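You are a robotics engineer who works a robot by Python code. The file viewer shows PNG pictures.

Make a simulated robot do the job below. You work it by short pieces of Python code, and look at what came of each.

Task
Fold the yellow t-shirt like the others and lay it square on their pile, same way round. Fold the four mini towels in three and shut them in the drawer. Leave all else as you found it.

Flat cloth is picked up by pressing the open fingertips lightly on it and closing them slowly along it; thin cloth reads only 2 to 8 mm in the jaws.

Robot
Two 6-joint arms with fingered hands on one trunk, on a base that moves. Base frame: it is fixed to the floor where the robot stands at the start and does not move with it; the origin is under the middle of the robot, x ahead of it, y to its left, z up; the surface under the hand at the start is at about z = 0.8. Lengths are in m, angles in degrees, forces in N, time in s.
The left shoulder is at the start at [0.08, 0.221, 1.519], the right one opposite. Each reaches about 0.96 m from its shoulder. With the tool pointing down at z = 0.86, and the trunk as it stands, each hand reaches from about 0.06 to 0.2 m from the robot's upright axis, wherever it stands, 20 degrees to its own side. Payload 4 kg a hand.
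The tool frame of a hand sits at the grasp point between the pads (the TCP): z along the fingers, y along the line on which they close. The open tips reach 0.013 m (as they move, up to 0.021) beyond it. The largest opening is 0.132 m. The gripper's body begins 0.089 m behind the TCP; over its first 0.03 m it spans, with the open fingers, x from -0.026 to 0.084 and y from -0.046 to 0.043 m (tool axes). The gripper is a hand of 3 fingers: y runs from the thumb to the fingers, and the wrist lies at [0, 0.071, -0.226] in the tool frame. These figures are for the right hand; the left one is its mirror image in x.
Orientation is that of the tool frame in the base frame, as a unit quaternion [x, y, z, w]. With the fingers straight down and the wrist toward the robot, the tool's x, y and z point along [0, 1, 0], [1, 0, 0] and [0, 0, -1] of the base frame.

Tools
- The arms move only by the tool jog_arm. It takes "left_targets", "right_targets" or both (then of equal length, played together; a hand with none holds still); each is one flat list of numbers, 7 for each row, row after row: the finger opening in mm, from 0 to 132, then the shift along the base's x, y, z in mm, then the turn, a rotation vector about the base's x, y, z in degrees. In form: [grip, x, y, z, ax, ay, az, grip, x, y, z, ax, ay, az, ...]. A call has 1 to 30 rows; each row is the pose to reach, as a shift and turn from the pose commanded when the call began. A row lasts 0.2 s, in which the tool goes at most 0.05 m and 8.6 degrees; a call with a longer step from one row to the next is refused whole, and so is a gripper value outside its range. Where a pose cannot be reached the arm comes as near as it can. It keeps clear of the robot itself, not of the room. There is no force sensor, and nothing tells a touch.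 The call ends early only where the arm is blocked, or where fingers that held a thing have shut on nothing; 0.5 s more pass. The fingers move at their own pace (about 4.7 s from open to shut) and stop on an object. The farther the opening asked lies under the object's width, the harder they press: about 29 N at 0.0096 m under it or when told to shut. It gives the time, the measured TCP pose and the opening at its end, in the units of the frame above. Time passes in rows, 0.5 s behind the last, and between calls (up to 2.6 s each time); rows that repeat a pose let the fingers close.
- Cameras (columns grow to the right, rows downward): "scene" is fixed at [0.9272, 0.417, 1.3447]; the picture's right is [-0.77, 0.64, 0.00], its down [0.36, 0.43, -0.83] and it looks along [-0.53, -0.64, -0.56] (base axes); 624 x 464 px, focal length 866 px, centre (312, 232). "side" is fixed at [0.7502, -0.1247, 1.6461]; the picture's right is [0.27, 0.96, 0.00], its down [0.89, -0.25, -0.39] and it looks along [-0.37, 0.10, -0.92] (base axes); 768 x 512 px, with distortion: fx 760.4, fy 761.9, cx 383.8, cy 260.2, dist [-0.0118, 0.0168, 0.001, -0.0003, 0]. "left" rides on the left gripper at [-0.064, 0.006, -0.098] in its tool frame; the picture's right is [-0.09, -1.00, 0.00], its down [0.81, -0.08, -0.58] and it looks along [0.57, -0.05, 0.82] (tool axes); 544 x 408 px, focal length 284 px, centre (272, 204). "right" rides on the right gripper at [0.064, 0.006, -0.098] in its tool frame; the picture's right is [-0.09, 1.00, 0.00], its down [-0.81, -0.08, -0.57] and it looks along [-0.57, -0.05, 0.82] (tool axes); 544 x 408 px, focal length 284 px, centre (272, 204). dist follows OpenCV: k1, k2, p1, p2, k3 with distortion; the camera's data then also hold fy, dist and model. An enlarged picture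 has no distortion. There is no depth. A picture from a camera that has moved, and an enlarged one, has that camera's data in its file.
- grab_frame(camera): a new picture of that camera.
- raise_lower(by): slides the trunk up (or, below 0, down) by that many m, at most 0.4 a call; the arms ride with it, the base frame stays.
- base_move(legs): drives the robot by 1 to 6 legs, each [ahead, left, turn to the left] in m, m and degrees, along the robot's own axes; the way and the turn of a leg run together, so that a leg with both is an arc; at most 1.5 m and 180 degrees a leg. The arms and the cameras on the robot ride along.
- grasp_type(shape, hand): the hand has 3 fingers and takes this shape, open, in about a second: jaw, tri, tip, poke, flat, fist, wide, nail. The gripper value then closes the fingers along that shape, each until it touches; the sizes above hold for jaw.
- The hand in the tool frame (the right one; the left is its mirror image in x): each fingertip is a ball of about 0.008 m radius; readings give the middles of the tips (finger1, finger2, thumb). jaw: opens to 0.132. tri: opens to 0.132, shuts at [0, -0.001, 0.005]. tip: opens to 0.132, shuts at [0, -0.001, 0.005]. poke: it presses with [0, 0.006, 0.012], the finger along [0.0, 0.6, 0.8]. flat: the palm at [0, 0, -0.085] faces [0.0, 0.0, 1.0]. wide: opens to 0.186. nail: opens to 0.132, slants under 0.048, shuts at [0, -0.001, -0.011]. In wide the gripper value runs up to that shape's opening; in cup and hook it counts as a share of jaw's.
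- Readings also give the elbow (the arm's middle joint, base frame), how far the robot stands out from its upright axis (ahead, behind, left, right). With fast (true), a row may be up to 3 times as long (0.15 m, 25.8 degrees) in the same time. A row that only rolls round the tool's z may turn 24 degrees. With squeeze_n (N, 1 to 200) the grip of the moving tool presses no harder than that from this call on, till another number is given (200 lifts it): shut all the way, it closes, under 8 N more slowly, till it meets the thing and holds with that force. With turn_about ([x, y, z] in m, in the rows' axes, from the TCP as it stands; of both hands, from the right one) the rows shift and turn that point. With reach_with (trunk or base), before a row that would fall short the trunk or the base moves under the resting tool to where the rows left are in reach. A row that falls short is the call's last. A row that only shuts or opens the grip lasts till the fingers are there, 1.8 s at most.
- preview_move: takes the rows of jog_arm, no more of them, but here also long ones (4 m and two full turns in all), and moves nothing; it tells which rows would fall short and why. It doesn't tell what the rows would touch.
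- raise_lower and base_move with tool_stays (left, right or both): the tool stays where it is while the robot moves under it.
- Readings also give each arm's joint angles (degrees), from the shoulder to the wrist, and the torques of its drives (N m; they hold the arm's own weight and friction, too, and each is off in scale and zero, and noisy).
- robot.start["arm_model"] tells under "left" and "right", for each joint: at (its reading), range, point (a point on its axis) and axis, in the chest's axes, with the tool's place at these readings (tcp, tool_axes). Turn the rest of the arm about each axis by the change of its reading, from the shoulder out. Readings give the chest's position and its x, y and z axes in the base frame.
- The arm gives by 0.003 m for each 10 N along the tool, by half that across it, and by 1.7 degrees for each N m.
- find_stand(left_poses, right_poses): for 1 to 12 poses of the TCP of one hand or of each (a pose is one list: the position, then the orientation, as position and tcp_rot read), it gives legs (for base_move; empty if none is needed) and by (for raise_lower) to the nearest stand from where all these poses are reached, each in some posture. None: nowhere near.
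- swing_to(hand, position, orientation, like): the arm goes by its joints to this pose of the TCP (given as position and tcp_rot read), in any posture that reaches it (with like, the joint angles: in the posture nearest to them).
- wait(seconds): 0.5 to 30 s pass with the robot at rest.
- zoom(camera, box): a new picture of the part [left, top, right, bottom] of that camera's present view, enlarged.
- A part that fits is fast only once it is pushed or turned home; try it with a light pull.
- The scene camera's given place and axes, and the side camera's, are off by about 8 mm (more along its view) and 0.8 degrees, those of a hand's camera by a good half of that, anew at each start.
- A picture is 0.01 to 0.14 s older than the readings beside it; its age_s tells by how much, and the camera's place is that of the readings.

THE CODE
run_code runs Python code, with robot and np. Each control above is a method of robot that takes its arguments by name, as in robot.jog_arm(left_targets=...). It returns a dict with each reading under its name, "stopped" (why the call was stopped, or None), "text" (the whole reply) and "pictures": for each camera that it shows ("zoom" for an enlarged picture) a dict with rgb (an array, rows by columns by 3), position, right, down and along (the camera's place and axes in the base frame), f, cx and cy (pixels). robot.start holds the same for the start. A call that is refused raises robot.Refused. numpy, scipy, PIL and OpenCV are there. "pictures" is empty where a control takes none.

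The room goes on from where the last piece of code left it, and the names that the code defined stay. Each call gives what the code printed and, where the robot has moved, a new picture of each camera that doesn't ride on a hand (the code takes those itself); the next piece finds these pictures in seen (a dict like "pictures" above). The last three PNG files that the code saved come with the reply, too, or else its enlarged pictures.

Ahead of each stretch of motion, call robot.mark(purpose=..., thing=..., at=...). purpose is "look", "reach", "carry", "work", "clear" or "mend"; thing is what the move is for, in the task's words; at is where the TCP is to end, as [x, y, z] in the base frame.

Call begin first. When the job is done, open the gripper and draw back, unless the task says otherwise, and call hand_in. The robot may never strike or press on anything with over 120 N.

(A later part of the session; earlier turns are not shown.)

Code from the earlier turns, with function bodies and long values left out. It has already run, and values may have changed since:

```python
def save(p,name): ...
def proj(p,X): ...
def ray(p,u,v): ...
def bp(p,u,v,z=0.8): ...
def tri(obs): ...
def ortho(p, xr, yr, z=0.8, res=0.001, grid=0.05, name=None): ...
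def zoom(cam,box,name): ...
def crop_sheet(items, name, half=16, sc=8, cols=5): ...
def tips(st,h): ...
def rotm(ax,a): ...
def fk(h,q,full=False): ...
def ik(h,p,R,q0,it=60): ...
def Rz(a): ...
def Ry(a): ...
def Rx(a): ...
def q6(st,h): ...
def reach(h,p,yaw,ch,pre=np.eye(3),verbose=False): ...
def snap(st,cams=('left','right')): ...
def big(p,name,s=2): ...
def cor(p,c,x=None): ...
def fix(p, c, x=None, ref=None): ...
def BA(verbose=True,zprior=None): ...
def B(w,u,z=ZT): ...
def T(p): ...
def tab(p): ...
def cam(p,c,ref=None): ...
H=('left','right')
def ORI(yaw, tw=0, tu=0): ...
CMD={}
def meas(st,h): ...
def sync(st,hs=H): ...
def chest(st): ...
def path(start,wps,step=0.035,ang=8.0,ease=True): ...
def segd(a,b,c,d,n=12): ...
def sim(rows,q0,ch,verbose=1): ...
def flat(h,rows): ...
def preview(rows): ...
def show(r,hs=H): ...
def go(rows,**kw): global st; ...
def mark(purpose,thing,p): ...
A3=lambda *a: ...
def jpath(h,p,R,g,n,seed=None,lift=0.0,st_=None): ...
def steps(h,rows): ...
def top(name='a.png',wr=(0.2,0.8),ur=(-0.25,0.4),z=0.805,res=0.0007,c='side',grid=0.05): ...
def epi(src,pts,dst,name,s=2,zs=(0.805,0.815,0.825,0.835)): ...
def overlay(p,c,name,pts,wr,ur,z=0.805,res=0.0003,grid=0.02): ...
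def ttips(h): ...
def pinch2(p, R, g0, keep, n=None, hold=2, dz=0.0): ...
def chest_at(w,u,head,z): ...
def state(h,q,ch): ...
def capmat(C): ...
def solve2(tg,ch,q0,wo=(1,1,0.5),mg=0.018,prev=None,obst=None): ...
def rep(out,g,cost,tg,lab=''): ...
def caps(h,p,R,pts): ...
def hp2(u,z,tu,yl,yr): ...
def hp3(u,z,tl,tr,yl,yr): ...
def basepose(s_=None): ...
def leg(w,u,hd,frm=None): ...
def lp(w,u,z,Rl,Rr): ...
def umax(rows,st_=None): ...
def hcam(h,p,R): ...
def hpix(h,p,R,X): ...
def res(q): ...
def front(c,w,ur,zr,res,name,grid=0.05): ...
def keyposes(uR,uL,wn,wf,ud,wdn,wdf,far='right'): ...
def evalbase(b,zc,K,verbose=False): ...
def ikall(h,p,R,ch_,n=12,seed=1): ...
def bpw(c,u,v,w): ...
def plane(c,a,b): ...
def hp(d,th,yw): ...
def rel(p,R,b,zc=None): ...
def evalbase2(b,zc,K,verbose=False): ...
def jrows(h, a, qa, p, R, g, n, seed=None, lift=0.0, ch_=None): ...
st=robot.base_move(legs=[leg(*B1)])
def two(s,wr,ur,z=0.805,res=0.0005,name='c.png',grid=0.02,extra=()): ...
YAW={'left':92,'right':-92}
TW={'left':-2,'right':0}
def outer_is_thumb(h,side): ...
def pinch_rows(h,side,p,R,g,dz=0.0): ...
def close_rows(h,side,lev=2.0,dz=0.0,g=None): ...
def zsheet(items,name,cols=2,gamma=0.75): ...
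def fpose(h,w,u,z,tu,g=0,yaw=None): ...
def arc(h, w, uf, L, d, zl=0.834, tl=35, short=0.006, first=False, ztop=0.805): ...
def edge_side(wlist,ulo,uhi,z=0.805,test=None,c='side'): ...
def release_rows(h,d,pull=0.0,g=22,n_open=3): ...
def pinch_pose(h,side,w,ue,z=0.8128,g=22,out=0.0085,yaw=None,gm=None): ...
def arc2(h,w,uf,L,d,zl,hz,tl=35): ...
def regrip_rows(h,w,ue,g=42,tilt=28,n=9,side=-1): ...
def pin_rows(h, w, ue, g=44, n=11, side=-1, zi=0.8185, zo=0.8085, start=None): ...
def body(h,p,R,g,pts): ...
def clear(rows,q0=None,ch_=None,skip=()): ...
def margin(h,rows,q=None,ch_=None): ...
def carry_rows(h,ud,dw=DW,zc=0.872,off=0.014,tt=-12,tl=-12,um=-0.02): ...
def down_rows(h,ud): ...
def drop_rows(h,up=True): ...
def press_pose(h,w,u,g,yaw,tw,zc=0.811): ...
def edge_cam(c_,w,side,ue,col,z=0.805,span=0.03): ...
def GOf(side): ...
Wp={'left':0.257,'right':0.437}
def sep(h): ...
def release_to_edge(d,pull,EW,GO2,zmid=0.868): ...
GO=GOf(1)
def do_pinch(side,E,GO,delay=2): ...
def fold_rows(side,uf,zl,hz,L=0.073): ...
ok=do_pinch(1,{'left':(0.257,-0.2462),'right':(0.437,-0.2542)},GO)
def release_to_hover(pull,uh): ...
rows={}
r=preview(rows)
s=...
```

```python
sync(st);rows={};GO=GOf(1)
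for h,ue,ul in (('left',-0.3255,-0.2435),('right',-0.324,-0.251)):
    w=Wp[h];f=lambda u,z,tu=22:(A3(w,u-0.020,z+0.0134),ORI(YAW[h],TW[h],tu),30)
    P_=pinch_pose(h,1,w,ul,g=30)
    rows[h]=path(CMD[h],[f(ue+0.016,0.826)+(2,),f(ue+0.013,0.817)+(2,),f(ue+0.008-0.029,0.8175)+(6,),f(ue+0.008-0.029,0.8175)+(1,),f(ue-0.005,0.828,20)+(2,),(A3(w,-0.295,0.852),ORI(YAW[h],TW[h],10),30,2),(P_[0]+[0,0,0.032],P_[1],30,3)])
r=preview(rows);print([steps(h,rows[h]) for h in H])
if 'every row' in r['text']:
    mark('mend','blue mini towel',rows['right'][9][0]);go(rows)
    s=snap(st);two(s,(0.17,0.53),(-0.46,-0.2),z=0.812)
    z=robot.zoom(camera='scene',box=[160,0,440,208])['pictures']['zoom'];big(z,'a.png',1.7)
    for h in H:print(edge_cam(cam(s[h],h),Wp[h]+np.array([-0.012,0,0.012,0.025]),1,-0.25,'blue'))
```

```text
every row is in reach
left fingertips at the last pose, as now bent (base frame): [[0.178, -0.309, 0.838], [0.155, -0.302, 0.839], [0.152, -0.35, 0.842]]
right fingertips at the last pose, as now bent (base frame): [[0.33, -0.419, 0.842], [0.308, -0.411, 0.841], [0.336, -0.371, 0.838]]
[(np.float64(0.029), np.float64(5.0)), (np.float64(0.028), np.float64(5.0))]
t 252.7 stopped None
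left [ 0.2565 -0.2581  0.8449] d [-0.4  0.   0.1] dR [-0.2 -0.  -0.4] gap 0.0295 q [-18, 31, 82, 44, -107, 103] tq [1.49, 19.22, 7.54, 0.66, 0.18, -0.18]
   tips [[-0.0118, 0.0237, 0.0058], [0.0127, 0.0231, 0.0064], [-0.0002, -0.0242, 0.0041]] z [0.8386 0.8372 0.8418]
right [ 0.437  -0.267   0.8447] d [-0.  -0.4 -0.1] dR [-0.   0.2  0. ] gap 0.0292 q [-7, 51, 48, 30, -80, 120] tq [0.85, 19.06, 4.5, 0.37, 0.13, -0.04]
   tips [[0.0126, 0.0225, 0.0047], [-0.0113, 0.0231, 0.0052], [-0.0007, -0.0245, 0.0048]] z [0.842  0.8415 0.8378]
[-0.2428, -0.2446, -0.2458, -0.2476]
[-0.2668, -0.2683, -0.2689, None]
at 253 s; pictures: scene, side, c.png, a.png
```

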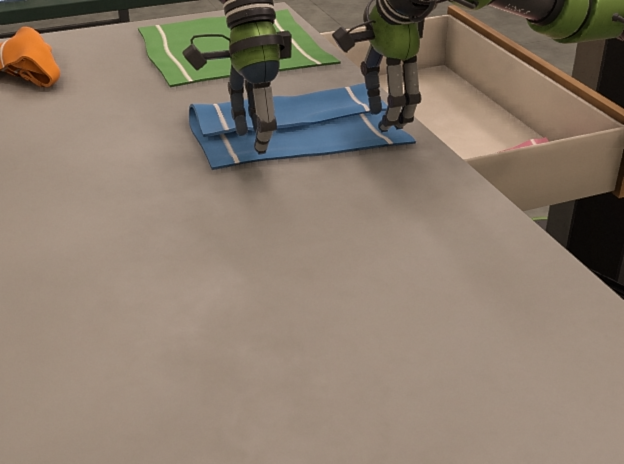

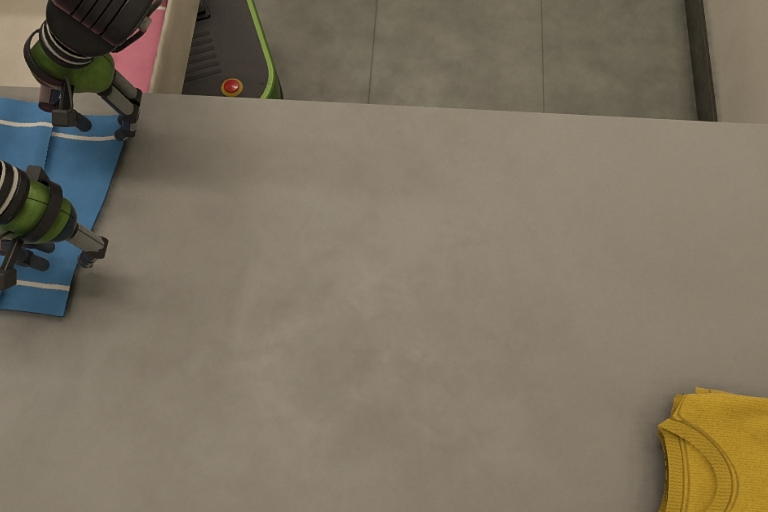

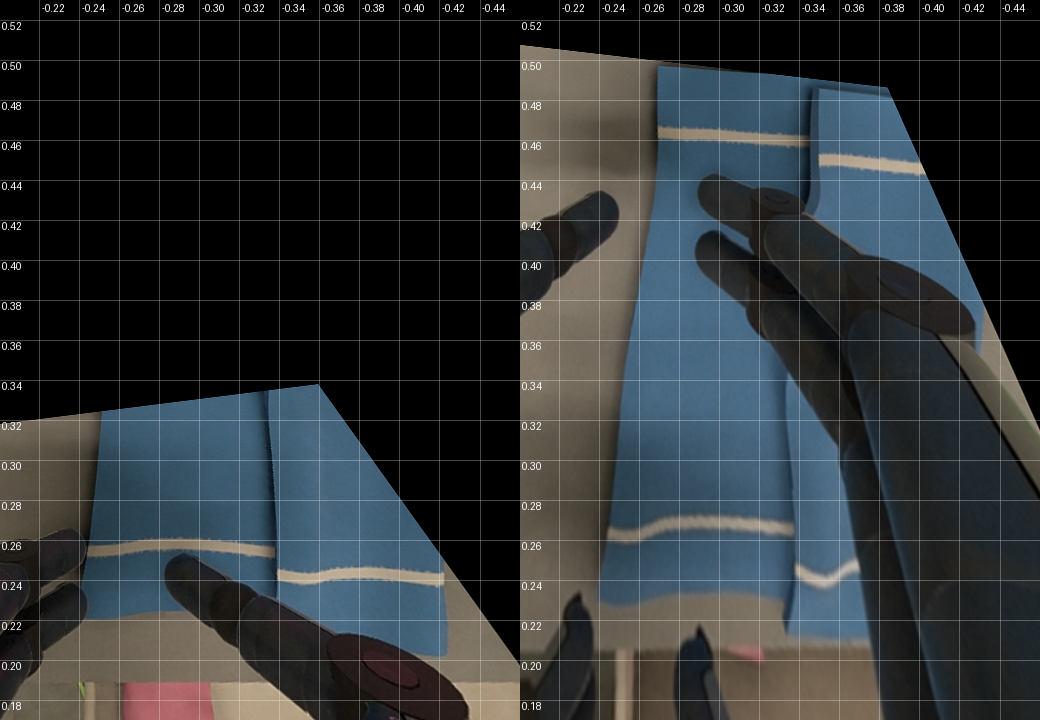

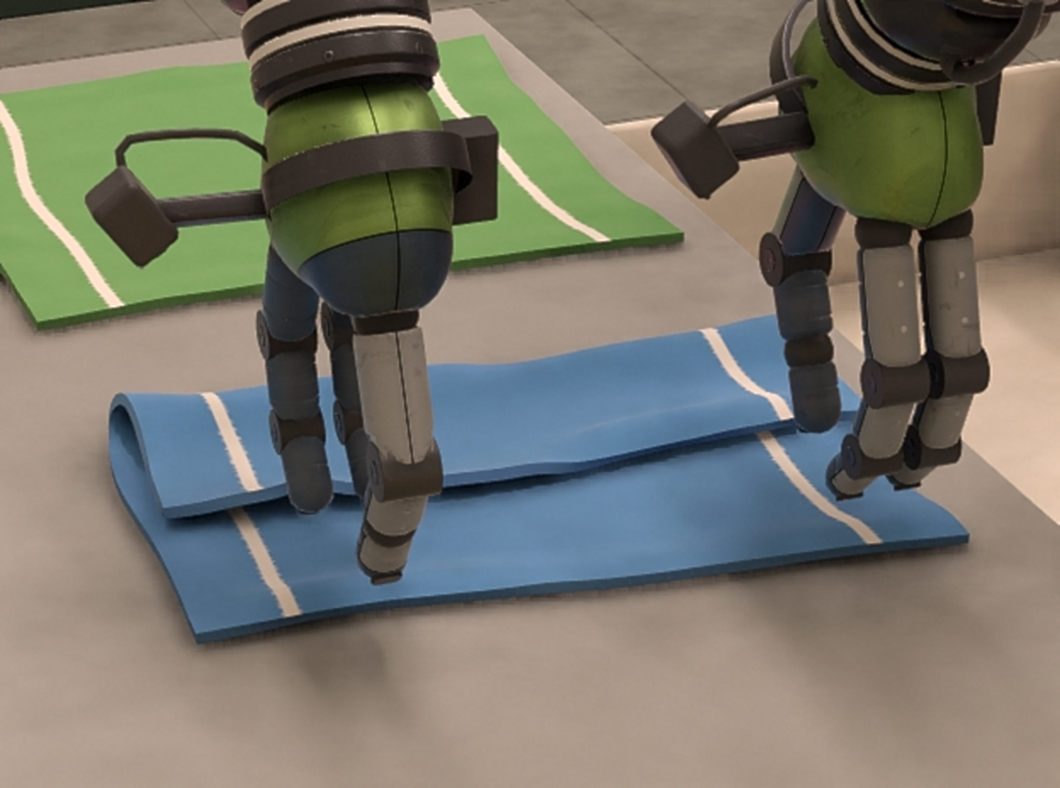

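```python
sync(st);rows={}
for h,ue,tu in (('left',-0.3375,-3.5),('right',-0.346,-1.5)):
    w=Wp[h];R=ORI(YAW[h],TW[h],tu);p=A3(w,ue+0.010-0.0235,0.8188)
    c_=pinch2(p,R,30,+1 if outer_is_thumb(h,1) else -1,n=8,hold=3);G=[30]*2+[x[2] for x in c_]
    rows[h]=path(CMD[h],[(p+[0,0.012,0.024],R,30,3),(p+[0,0.001,0.008],R,30,2),(p,R,30,2)])+[(p,R,30)]+[(x[0],x[1],G[i]) for i,x in enumerate(c_)]
r=preview(rows);print([steps(h,rows[h]) for h in H])
if 'every row' in r['text']:
    mark('mend','blue mini towel',rows['right'][-1][0]);go(rows);print([sep(h) for h in H])
    s=snap(st);big(s['left'],'c.png',1.5);big(s['right'],'b.png',1.5)
    z=robot.zoom(camera='scene',box=[160,0,440,208])['pictures']['zoom'];big(z,'a.png',1.7)
```

```text
every row is in reach
left fingertips at the last pose, as now bent (base frame): [[0.143, -0.415, 0.815], [0.12, -0.408, 0.814], [0.118, -0.456, 0.813]]
right fingertips at the last pose, as now bent (base frame): [[0.295, -0.522, 0.813], [0.273, -0.513, 0.813], [0.301, -0.473, 0.815]]
[(np.float64(0.037), np.float64(1.9)), (np.float64(0.037), np.float64(2.2))]
t 257.3 stopped None
left [ 0.258  -0.3707  0.8185] d [ 0.4 -0.7 -0.3] dR [0.2 0.1 0. ] gap 0.0126 q [-31, 32, 78, 35, -97, 109] tq [0.28, 18.44, 7.47, 0.6, 0.18, -0.01]
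   tips [[-0.0121, 0.0088, 0.0027], [0.0129, 0.0077, 0.0027], [-0.0002, -0.0087, -0.0005]] z [0.8168 0.8158 0.8185]
right [ 0.436  -0.3757  0.8195] d [-0.4 -0.2  0.7] dR [ 0.1 -0.1 -0.1] gap 0.0086 q [5, 38, 65, 39, -88, 113] tq [0.89, 15.39, 3.43, 0.17, 0.2, -0.09]
   tips [[0.0115, 0.0081, 0.0034], [-0.0121, 0.0083, 0.0032], [0.0, -0.0048, -0.0002]] z [0.8159 0.8161 0.8198]
[np.float64(0.017), np.float64(0.013)]
at 257 s; pictures: scene, side, c.png, b.png, a.png
```

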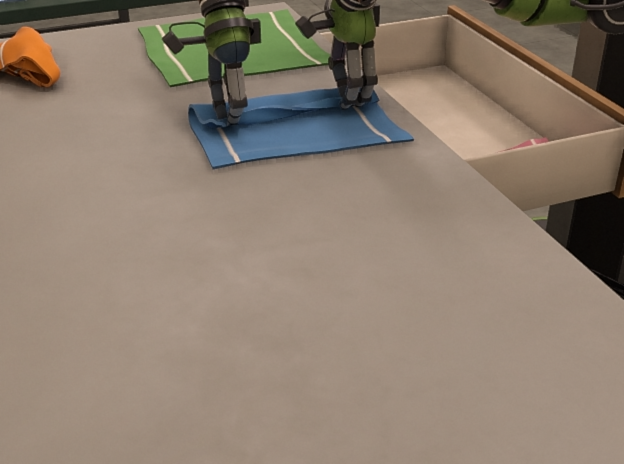

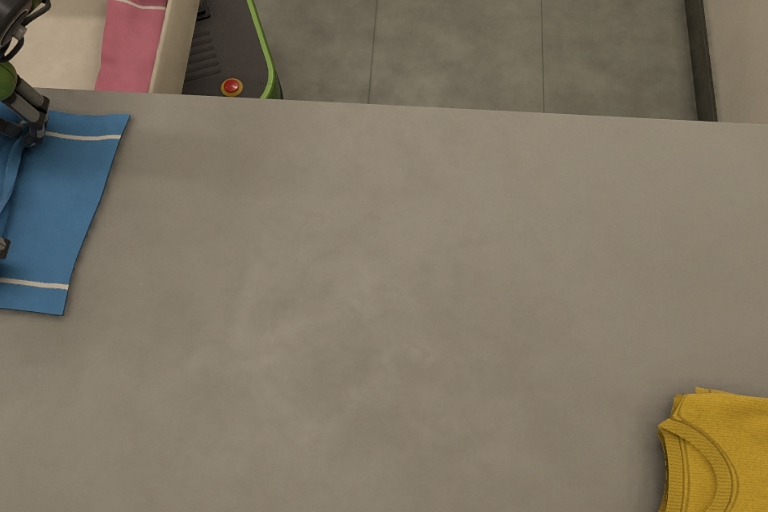

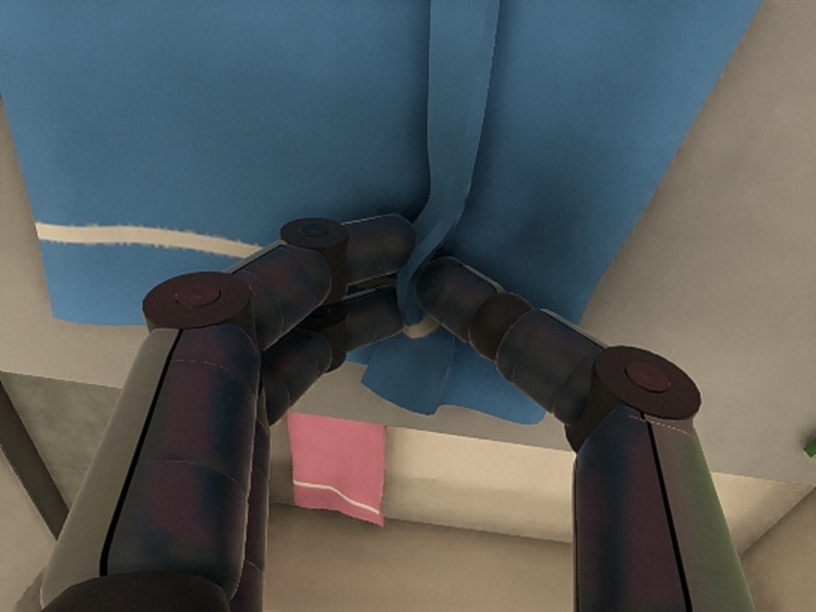

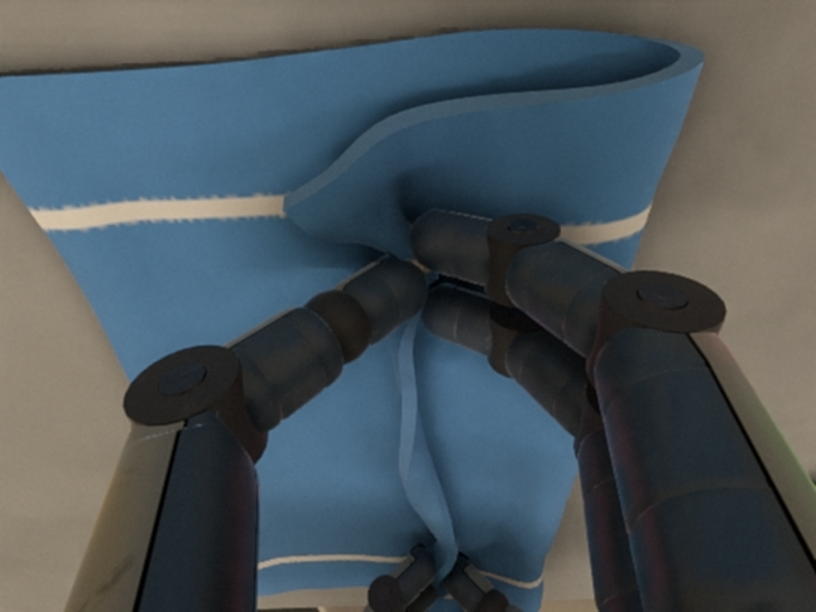

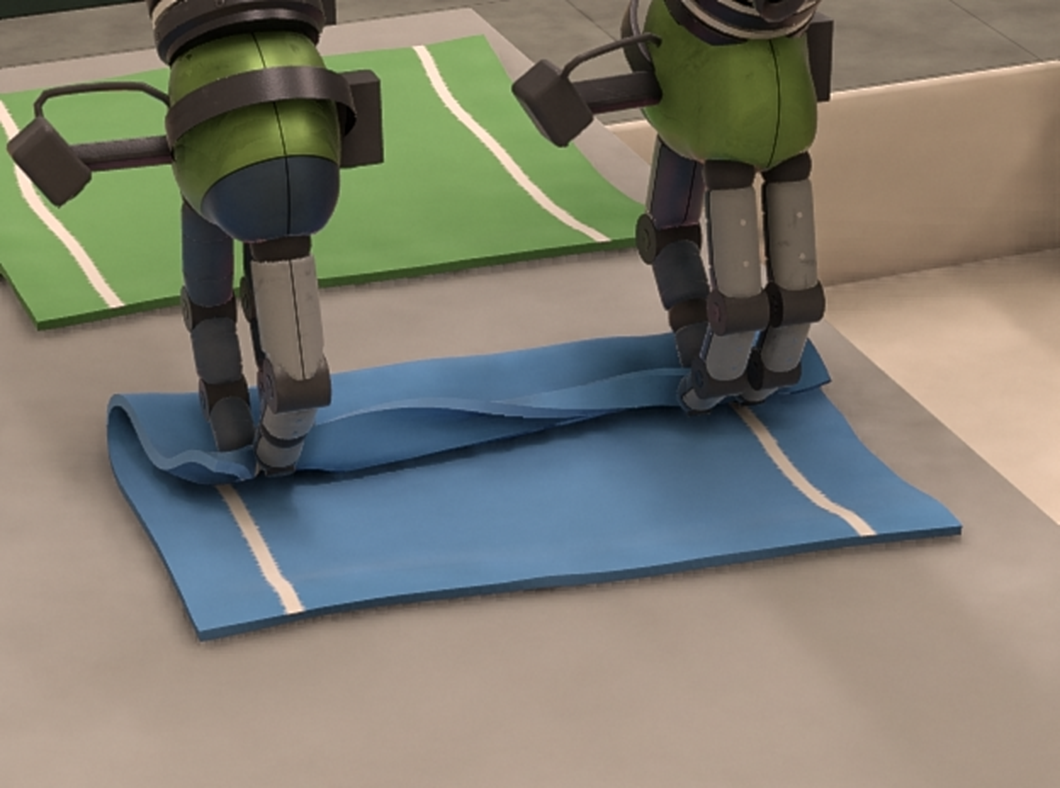

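```python
print(edge_side([0.23,0.257,0.35,0.437,0.47],-0.3,-0.2))
rows={}
for h,du,dw in (('left',-0.020,0.008),('right',-0.029,0.006)):
    p,R,_=CMD[h]
    rows[h]=path(CMD[h],[(p+[0,-0.002,0.014],R,0,2),(p+[dw,du*0.9,0.018],ORI(YAW[h],TW[h],4),0,4),(p+[dw,du,0.008],ORI(YAW[h],TW[h],10),0,2)])
r=preview(rows)
if 'every row' in r['text']:
    go(rows);print([sep(h) for h in H])
    print(edge_side([0.23,0.257,0.35,0.437,0.47],-0.3,-0.2))
    s=snap(st);two(s,(0.17,0.53),(-0.50,-0.24),z=0.812)
    z=robot.zoom(camera='scene',box=[160,0,440,208])['pictures']['zoom'];big(z,'a.png',1.7)
```

```text
[np.float64(-0.2465), np.float64(-0.2519), np.float64(-0.2582), np.float64(-0.2708), np.float64(-0.2717)]
every row is in reach
left fingertips at the last pose, as now bent (base frame): [[0.139, -0.451, 0.823], [0.116, -0.445, 0.822], [0.123, -0.464, 0.828]]
right fingertips at the last pose, as now bent (base frame): [[0.296, -0.537, 0.825], [0.274, -0.53, 0.825], [0.29, -0.521, 0.826]]
t 259.4 stopped None
left [ 0.2662 -0.3903  0.8272] d [ 0.5 -0.4  0.4] dR [ 0.1 -0.2  0.3] gap 0.0126 q [-28, 31, 76, 49, -93, 107] tq [0.71, 18.75, 7.97, 0.78, 0.39, -0.14]
   tips [[-0.0118, 0.0079, 0.0025], [0.0129, 0.0077, 0.0027], [0.0001, -0.0091, 0.0013]] z [0.8238 0.8228 0.8275]
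right [ 0.4424 -0.4045  0.8266] d [-0.1 -0.  -0.2] dR [-0.1 -0.1  0.1] gap 0.0086 q [3, 41, 63, 28, -92, 114] tq [0.6, 17.93, 3.88, 0.24, 0.36, -0.06]
   tips [[0.0111, 0.0063, 0.003], [-0.0123, 0.0092, 0.0032], [0.0, -0.0048, -0.0002]] z [0.8248 0.825  0.826 ]
[np.float64(0.0169), np.float64(0.0125)]
[np.float64(-0.2465), np.float64(-0.2519), np.float64(-0.2582), np.float64(-0.2723), np.float64(-0.2726)]
at 259 s; pictures: scene, side, c.png, a.png
```

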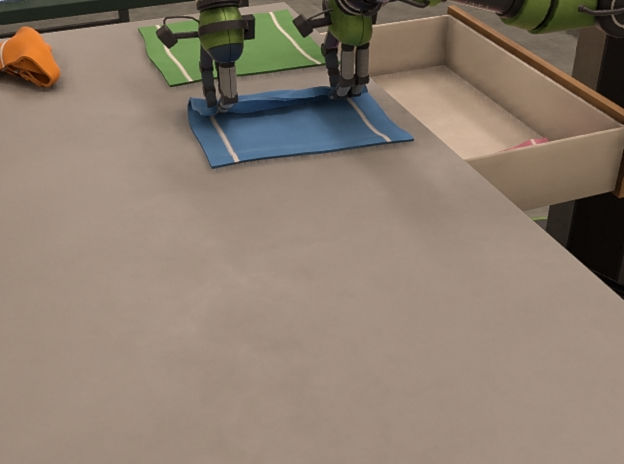

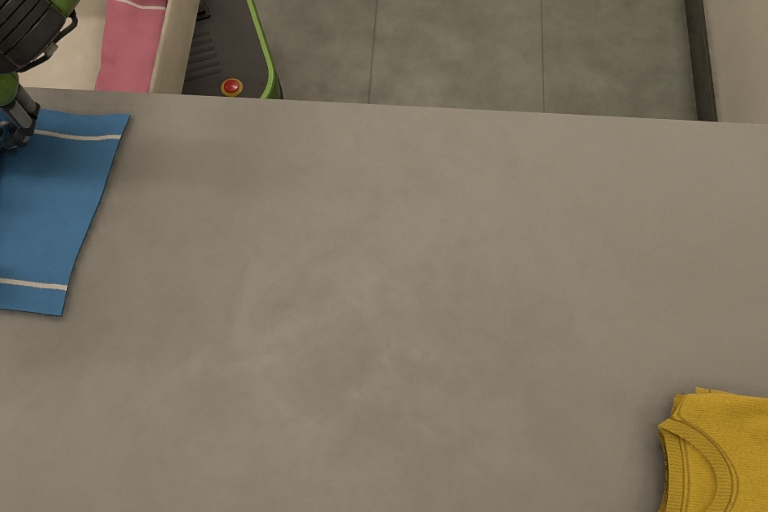

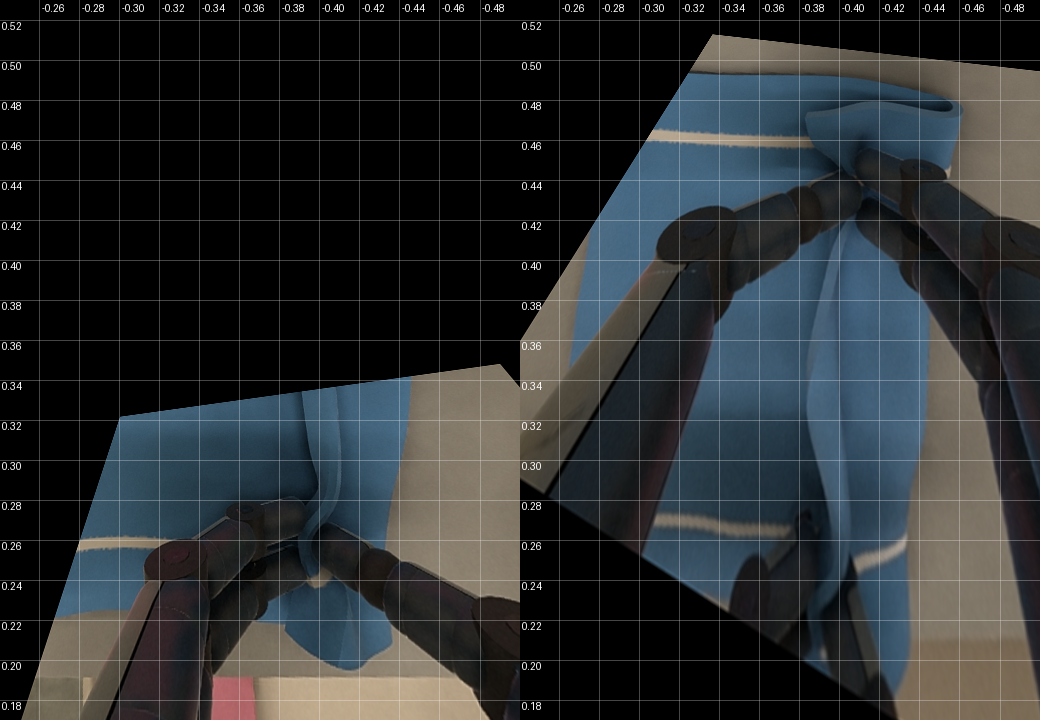

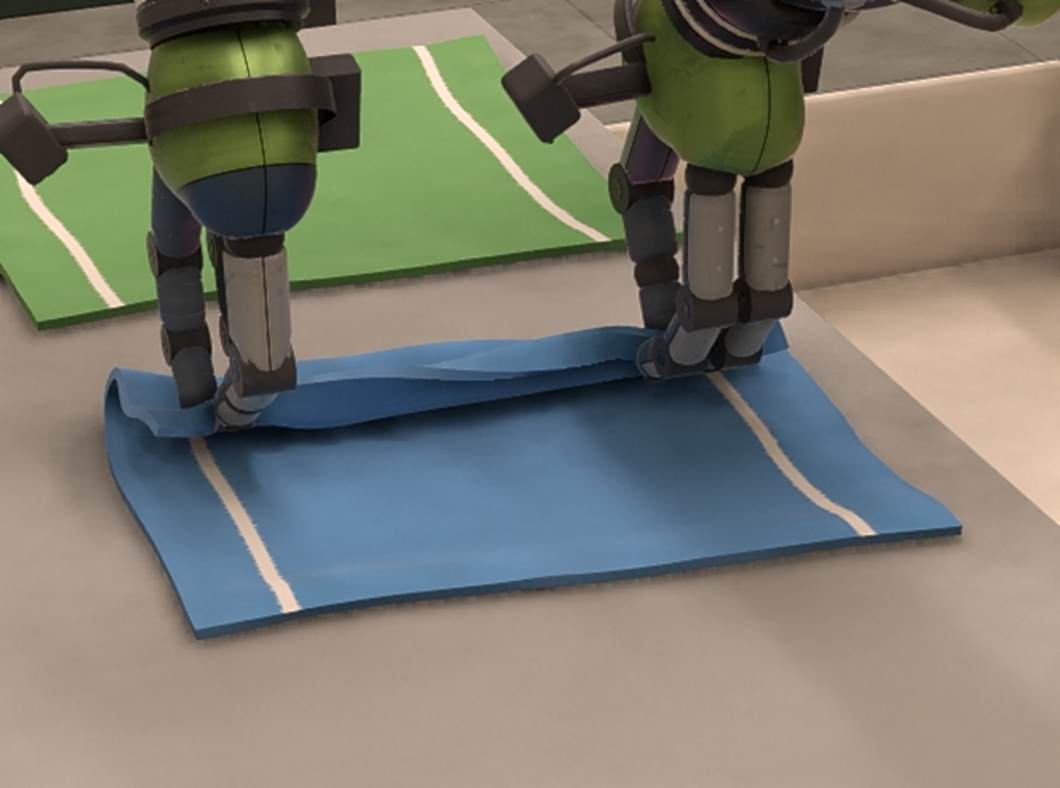

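```python
GO=GOf(1);Wp={'left':0.265,'right':0.445};rows={}
for h,ul in (('left',-0.2525),('right',-0.2725)):
    p,R,_=CMD[h];P_=pinch_pose(h,1,Wp[h],ul,g=GO[h],yaw=YAW[h]-5)
    r_=[(p+[0,0.003*i,0.0005*i],R,GO[h]) for i in (1,2,3,4)]
    r_+=path(r_[-1],[(p+[0,0.024,0.012],R,GO[h],2),(A3(p[0],p[1]+0.065,0.856),R,GO[h],3),(P_[0]+[0,0,0.032],P_[1],GO[h],4)])
    rows[h]=r_
r=preview(rows)
if 'every row' in r['text']:
    mark('reach','blue mini towel',rows['right'][-1][0]);go(rows)
    s=snap(st);two(s,(0.17,0.53),(-0.48,-0.22),z=0.812)
    z=robot.zoom(camera='scene',box=[160,0,440,208])['pictures']['zoom'];big(z,'a.png',1.7)
    for h in H:print(edge_cam(cam(s[h],h),Wp[h]+np.array([-0.012,0,0.012,0.025]),1,-0.26,'blue'))
```

```text
every row is in reach
left fingertips at the last pose, as now bent (base frame): [[0.179, -0.334, 0.842], [0.157, -0.325, 0.841], [0.161, -0.346, 0.844]]
right fingertips at the last pose, as now bent (base frame): [[0.336, -0.429, 0.842], [0.313, -0.42, 0.841], [0.33, -0.412, 0.844]]
t 262.6 stopped None
left [ 0.2646 -0.2658  0.8447] d [-0.3 -0.2 -0.1] dR [0.1 0.  0.2] gap 0.0266 q [-19, 33, 79, 44, -108, 99] tq [0.74, 19.0, 7.01, 0.45, 0.24, -0.1]
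   tips [[-0.012, 0.0217, 0.0046], [0.0122, 0.0211, 0.0045], [0.0004, -0.0228, 0.0044]] z [0.8399 0.8391 0.841 ]
right [ 0.4444 -0.2892  0.8442] d [-0.6 -0.1 -0.6] dR [ 0.1 -0.3 -0.1] gap 0.0317 q [-5, 48, 53, 29, -80, 124] tq [0.27, 19.07, 4.47, 0.4, 0.43, -0.05]
   tips [[0.0125, 0.0236, 0.0064], [-0.0112, 0.0245, 0.0049], [-0.0005, -0.0241, 0.0043]] z [0.84   0.8412 0.8379]
[None, -0.2522, -0.2531, -0.2546]
[-0.2711, -0.272, -0.272, -0.2714]
at 263 s; pictures: scene, side, c.png, a.png
```

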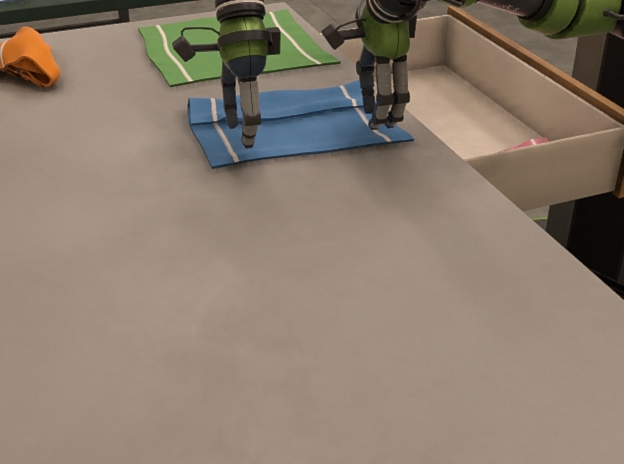

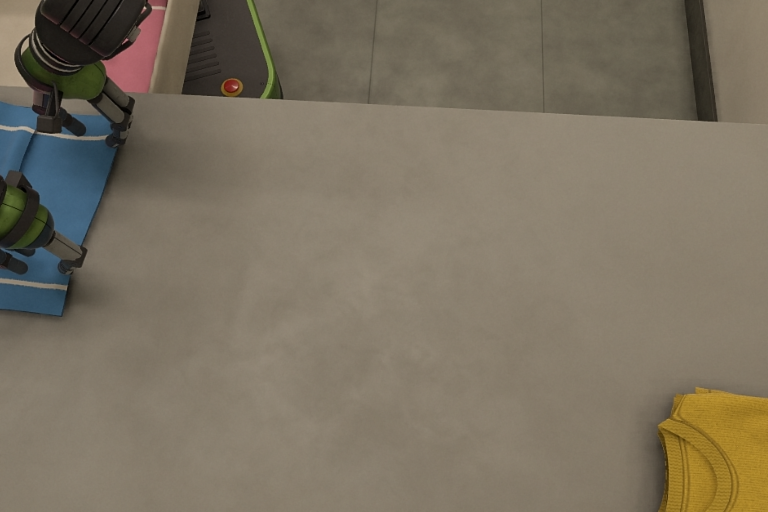

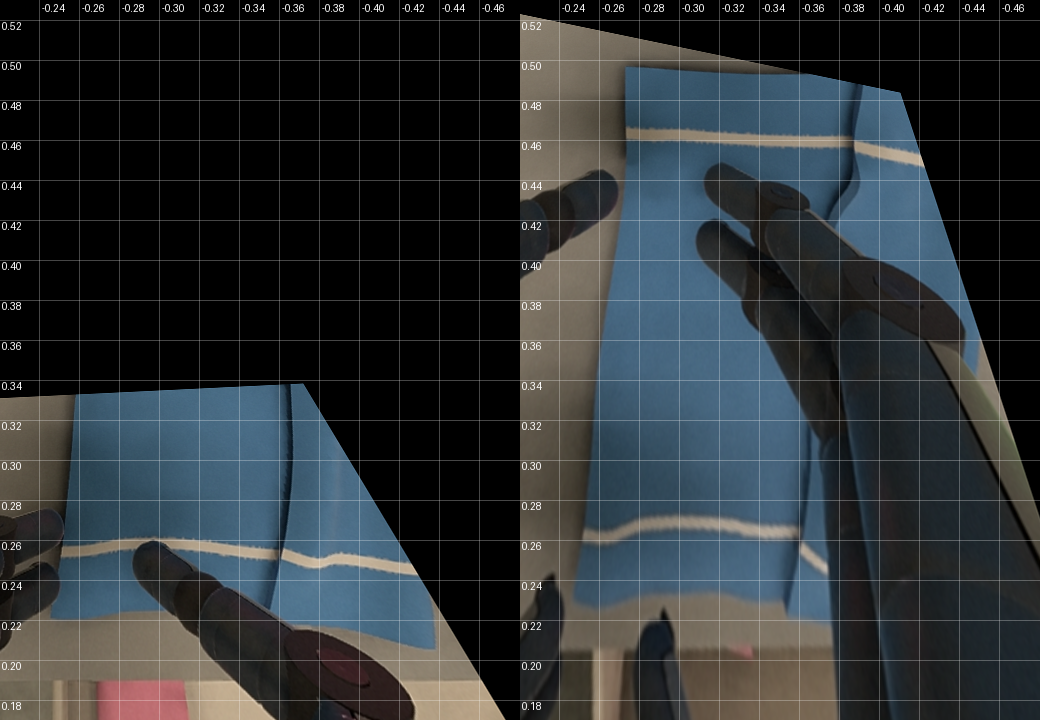

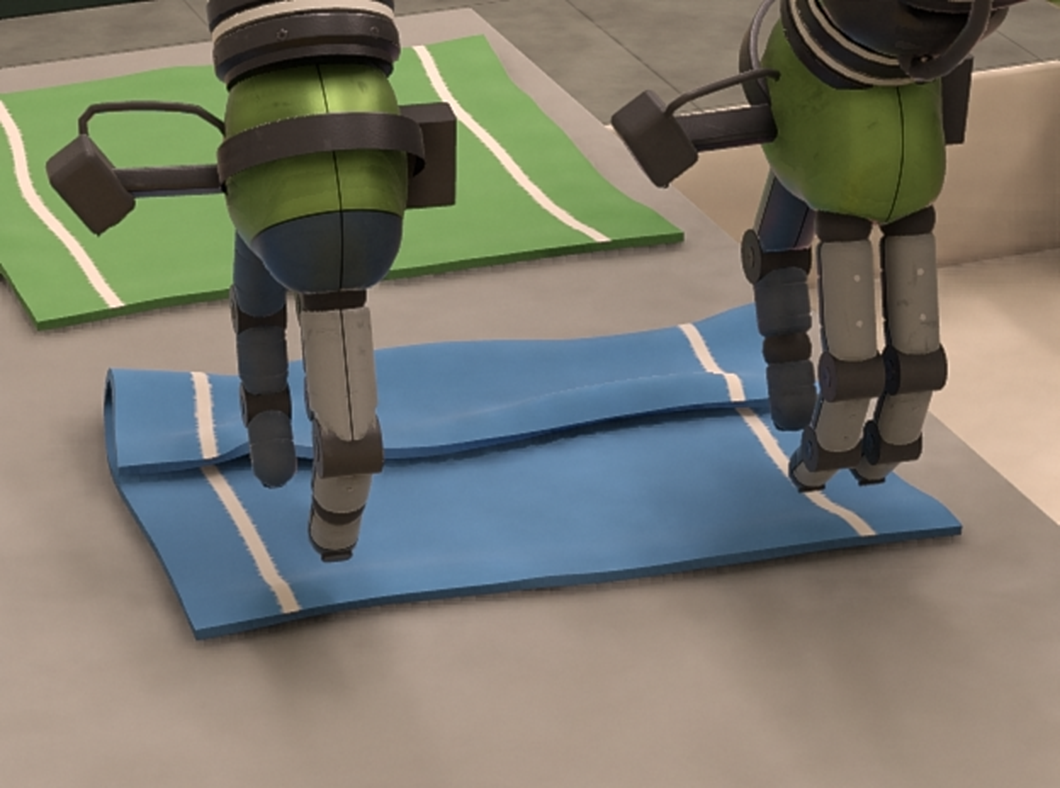

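```python
YAW={'left':87,'right':-97}
def skew(rows,deg):
    out={}
    for h in rows:
        u0=CMD[h][0][1];out[h]=[(p+[-(p[1]-u0)*np.tan(np.radians(deg)),0,0],R,g) for p,R,g in rows[h]]
    return out
mark('work','blue mini towel',A3(0.445,-0.305,0.813))
ok=do_pinch(1,{'left':(0.265,-0.2524),'right':(0.445,-0.272)},GO)
if ok:
    rows=skew(fold_rows(1,{'left':-0.343,'right':-0.362},0.847,0.056),-5)
    r=preview(rows)
    if 'every row' in r['text']:
        mark('work','blue mini towel',rows['right'][-1][0]);go(rows)
s=snap(st);big(s['right'],'b.png',1.5);two(s,(0.17,0.53),(-0.50,-0.26),z=0.812,name='a.png')
print(edge_side([0.23,0.265,0.35,0.40,0.445],-0.38,-0.28,z=0.813))
```

```text
t 266.5 stopped None
left [ 0.2638 -0.283   0.8131] d [-0.1 -0.2  0.3] dR [ 0.2  0.  -0.2] gap 0.0115 q [-20, 32, 75, 43, -104, 97] tq [0.26, 17.98, 6.92, 0.52, 0.05, -0.08]
   tips [[-0.012, 0.0099, 0.0032], [0.0127, 0.0087, 0.0025], [0.0001, -0.0069, 0.0002]] z [0.81   0.8099 0.8131]
right [ 0.4428 -0.3054  0.8149] d [-0.1 -0.1  2.1] dR [ 0.1  0.2 -0.1] gap 0.0108 q [-4, 46, 51, 30, -78, 121] tq [0.76, 15.99, 2.79, 0.06, 0.22, -0.08]
   tips [[0.0125, 0.0077, 0.0033], [-0.0123, 0.0098, 0.0028], [0.0001, -0.0066, -0.0003]] z [0.8124 0.8129 0.8146]
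sep [np.float64(0.0162), np.float64(0.0154)]
every row is in reach
left fingertips at the last pose, as now bent (base frame): [[0.126, -0.455, 0.85], [0.104, -0.447, 0.85], [0.109, -0.465, 0.843]]
right fingertips at the last pose, as now bent (base frame): [[0.285, -0.542, 0.84], [0.263, -0.533, 0.841], [0.279, -0.528, 0.851]]
t 270.0 stopped None
left [ 0.2545 -0.3999  0.8466] d [ 0.7 -0.9 -0.4] dR [-0.  -0.  -0.2] gap 0.0112 q [-46, 40, 66, 5, -104, 112] tq [0.48, 20.86, 7.85, 0.05, 0.01, -0.07]
   tips [[-0.0119, 0.0095, 0.0044], [0.0119, 0.0104, 0.0043], [-0.0007, -0.0057, 0.0002]] z [0.8485 0.849  0.8432]
right [ 0.4333 -0.4164  0.8472] d [ 0.1 -0.4  0.2] dR [-0.   0.2  0.2] gap 0.0104 q [19, 31, 69, 74, -86, 106] tq [0.63, 15.78, 4.01, 0.81, 0.3, -0.08]
   tips [[0.0125, 0.0077, 0.0033], [-0.0128, 0.0083, 0.0031], [0.0001, -0.0066, -0.0003]] z [0.8392 0.8409 0.8512]
[np.float64(-0.3409), np.float64(-0.3421), np.float64(-0.3478), np.float64(-0.3544), np.float64(-0.28)]
at 270 s; pictures: scene, side, b.png, a.png
```

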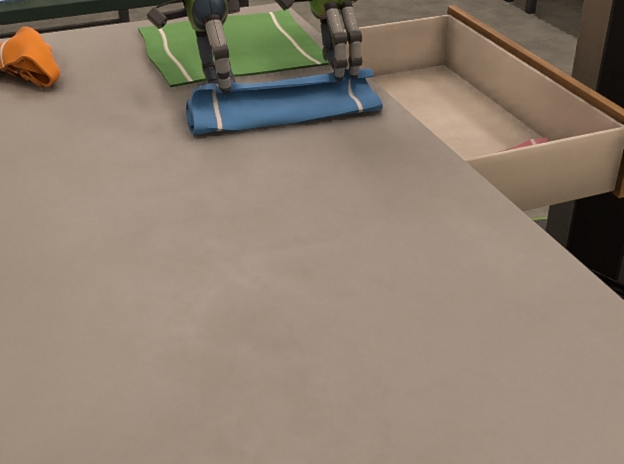

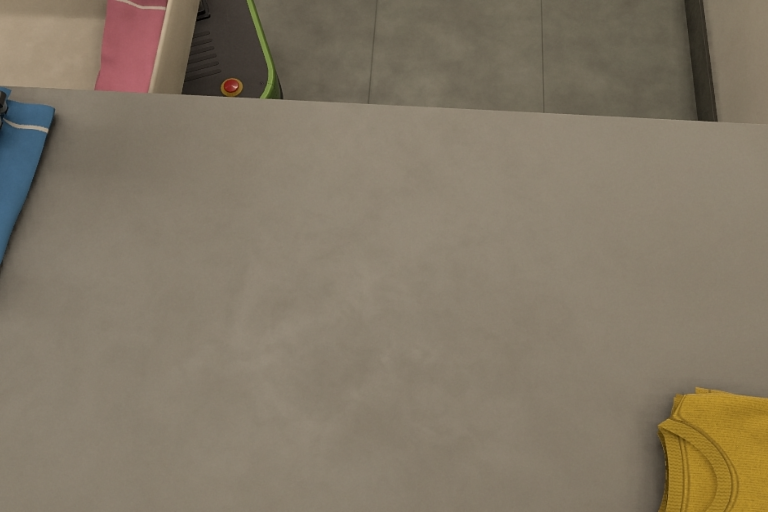

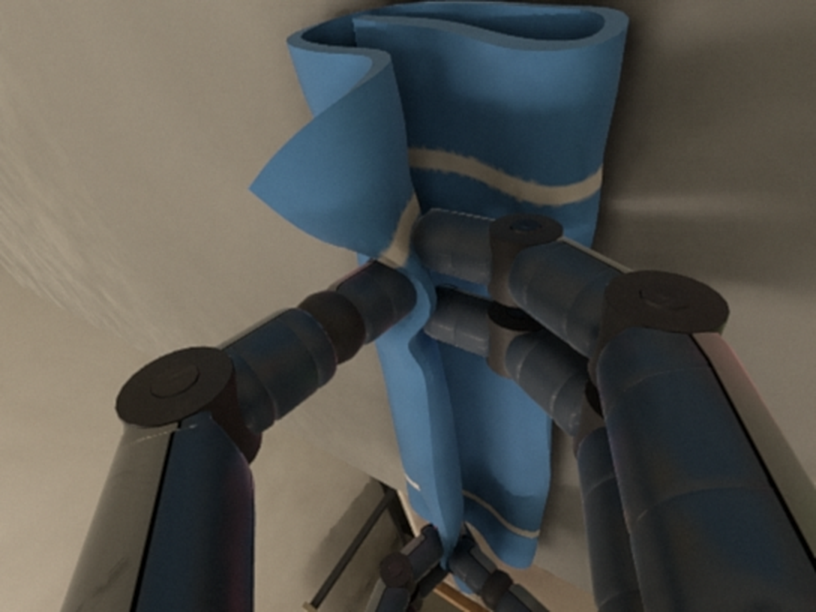

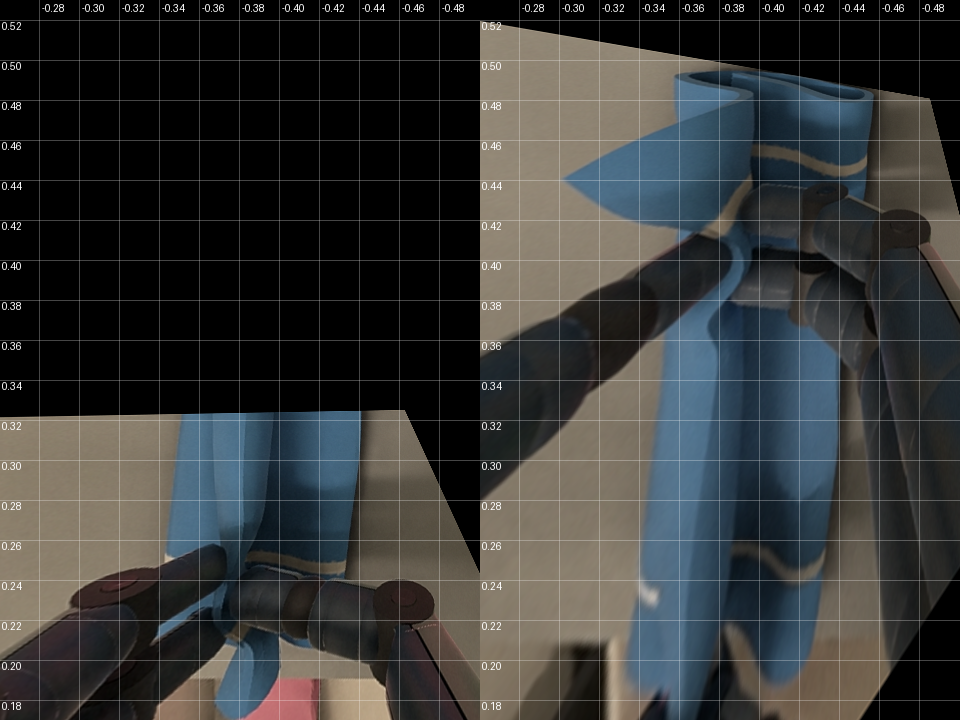

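```python
def release_to_hover(pull,uh):
    rows={}
    for h in H:
        p,R,_=CMD[h];p1=p+[0,-pull,-0.002];ax=-R[:,2]
        r_=[(p+[0,-pull/2,0],R,0),(p1,R,0)]+[(p1+ax*0.001*i+[0,-0.002*i,0],R,22) for i in (1,2,3)]
        b=r_[-1][0]+ax*0.020+[0,-0.014,-0.004]
        r_+=path(r_[-1],[(b,R,30,3),(A3(p[0],b[1]-0.002,0.870),ORI(YAW[h],TW[h],-24),44,3),(A3(p[0],uh[h],0.858),ORI(YAW[h],TW[h],-14),44,2)])
        rows[h]=r_
    return rows
rows=release_to_hover(0.011,{'left':-0.428,'right':-0.446})
r=preview(rows)
if 'every row' in r['text']:
    mark('clear','blue mini towel',rows['right'][-1][0]);go(rows)
    s=snap(st);two(s,(0.17,0.53),(-0.52,-0.28),z=0.812)
    z=robot.zoom(camera='scene',box=[160,0,440,208])['pictures']['zoom'];big(z,'a.png',1.7)
    for h in H:print(edge_cam(cam(s[h],h),CMD[h][0][0]+np.array([-0.012,0,0.012,0.025]),-1,-0.44,'blue',z=0.812))
```

```text
every row is in reach
left fingertips at the last pose, as now bent (base frame): [[0.117, -0.482, 0.857], [0.095, -0.473, 0.856], [0.1, -0.493, 0.856]]
right fingertips at the last pose, as now bent (base frame): [[0.274, -0.573, 0.853], [0.253, -0.563, 0.854], [0.27, -0.556, 0.86]]
t 274.0 stopped None
left [ 0.2539 -0.4282  0.858 ] d [ 0.2 -0.2  0. ] dR [ 0.1 -0.1 -0.3] gap 0.0432 q [-41, 38, 75, 25, -102, 113] tq [0.66, 20.1, 7.92, 0.27, 0.23, -0.12]
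   tips [[-0.0119, 0.0303, 0.0051], [0.0115, 0.0302, 0.0046], [0.0001, -0.031, 0.0039]] z [0.8608 0.8607 0.8466]
right [ 0.4333 -0.4448  0.8579] d [ 0.   1.2 -0.1] dR [-0.2  0.3  0. ] gap 0.0432 q [15, 34, 76, 52, -92, 115] tq [0.72, 16.14, 3.94, 0.63, 0.36, -0.09]
   tips [[0.012, 0.0307, 0.0052], [-0.0118, 0.0302, 0.0051], [-0.0004, -0.0313, 0.0039]] z [0.8452 0.8462 0.8615]
[-0.4349, -0.4358, -0.4376, -0.4385]
[-0.4508, -0.4526, -0.4532, -0.4556]
at 274 s; pictures: scene, side, c.png, a.png
```

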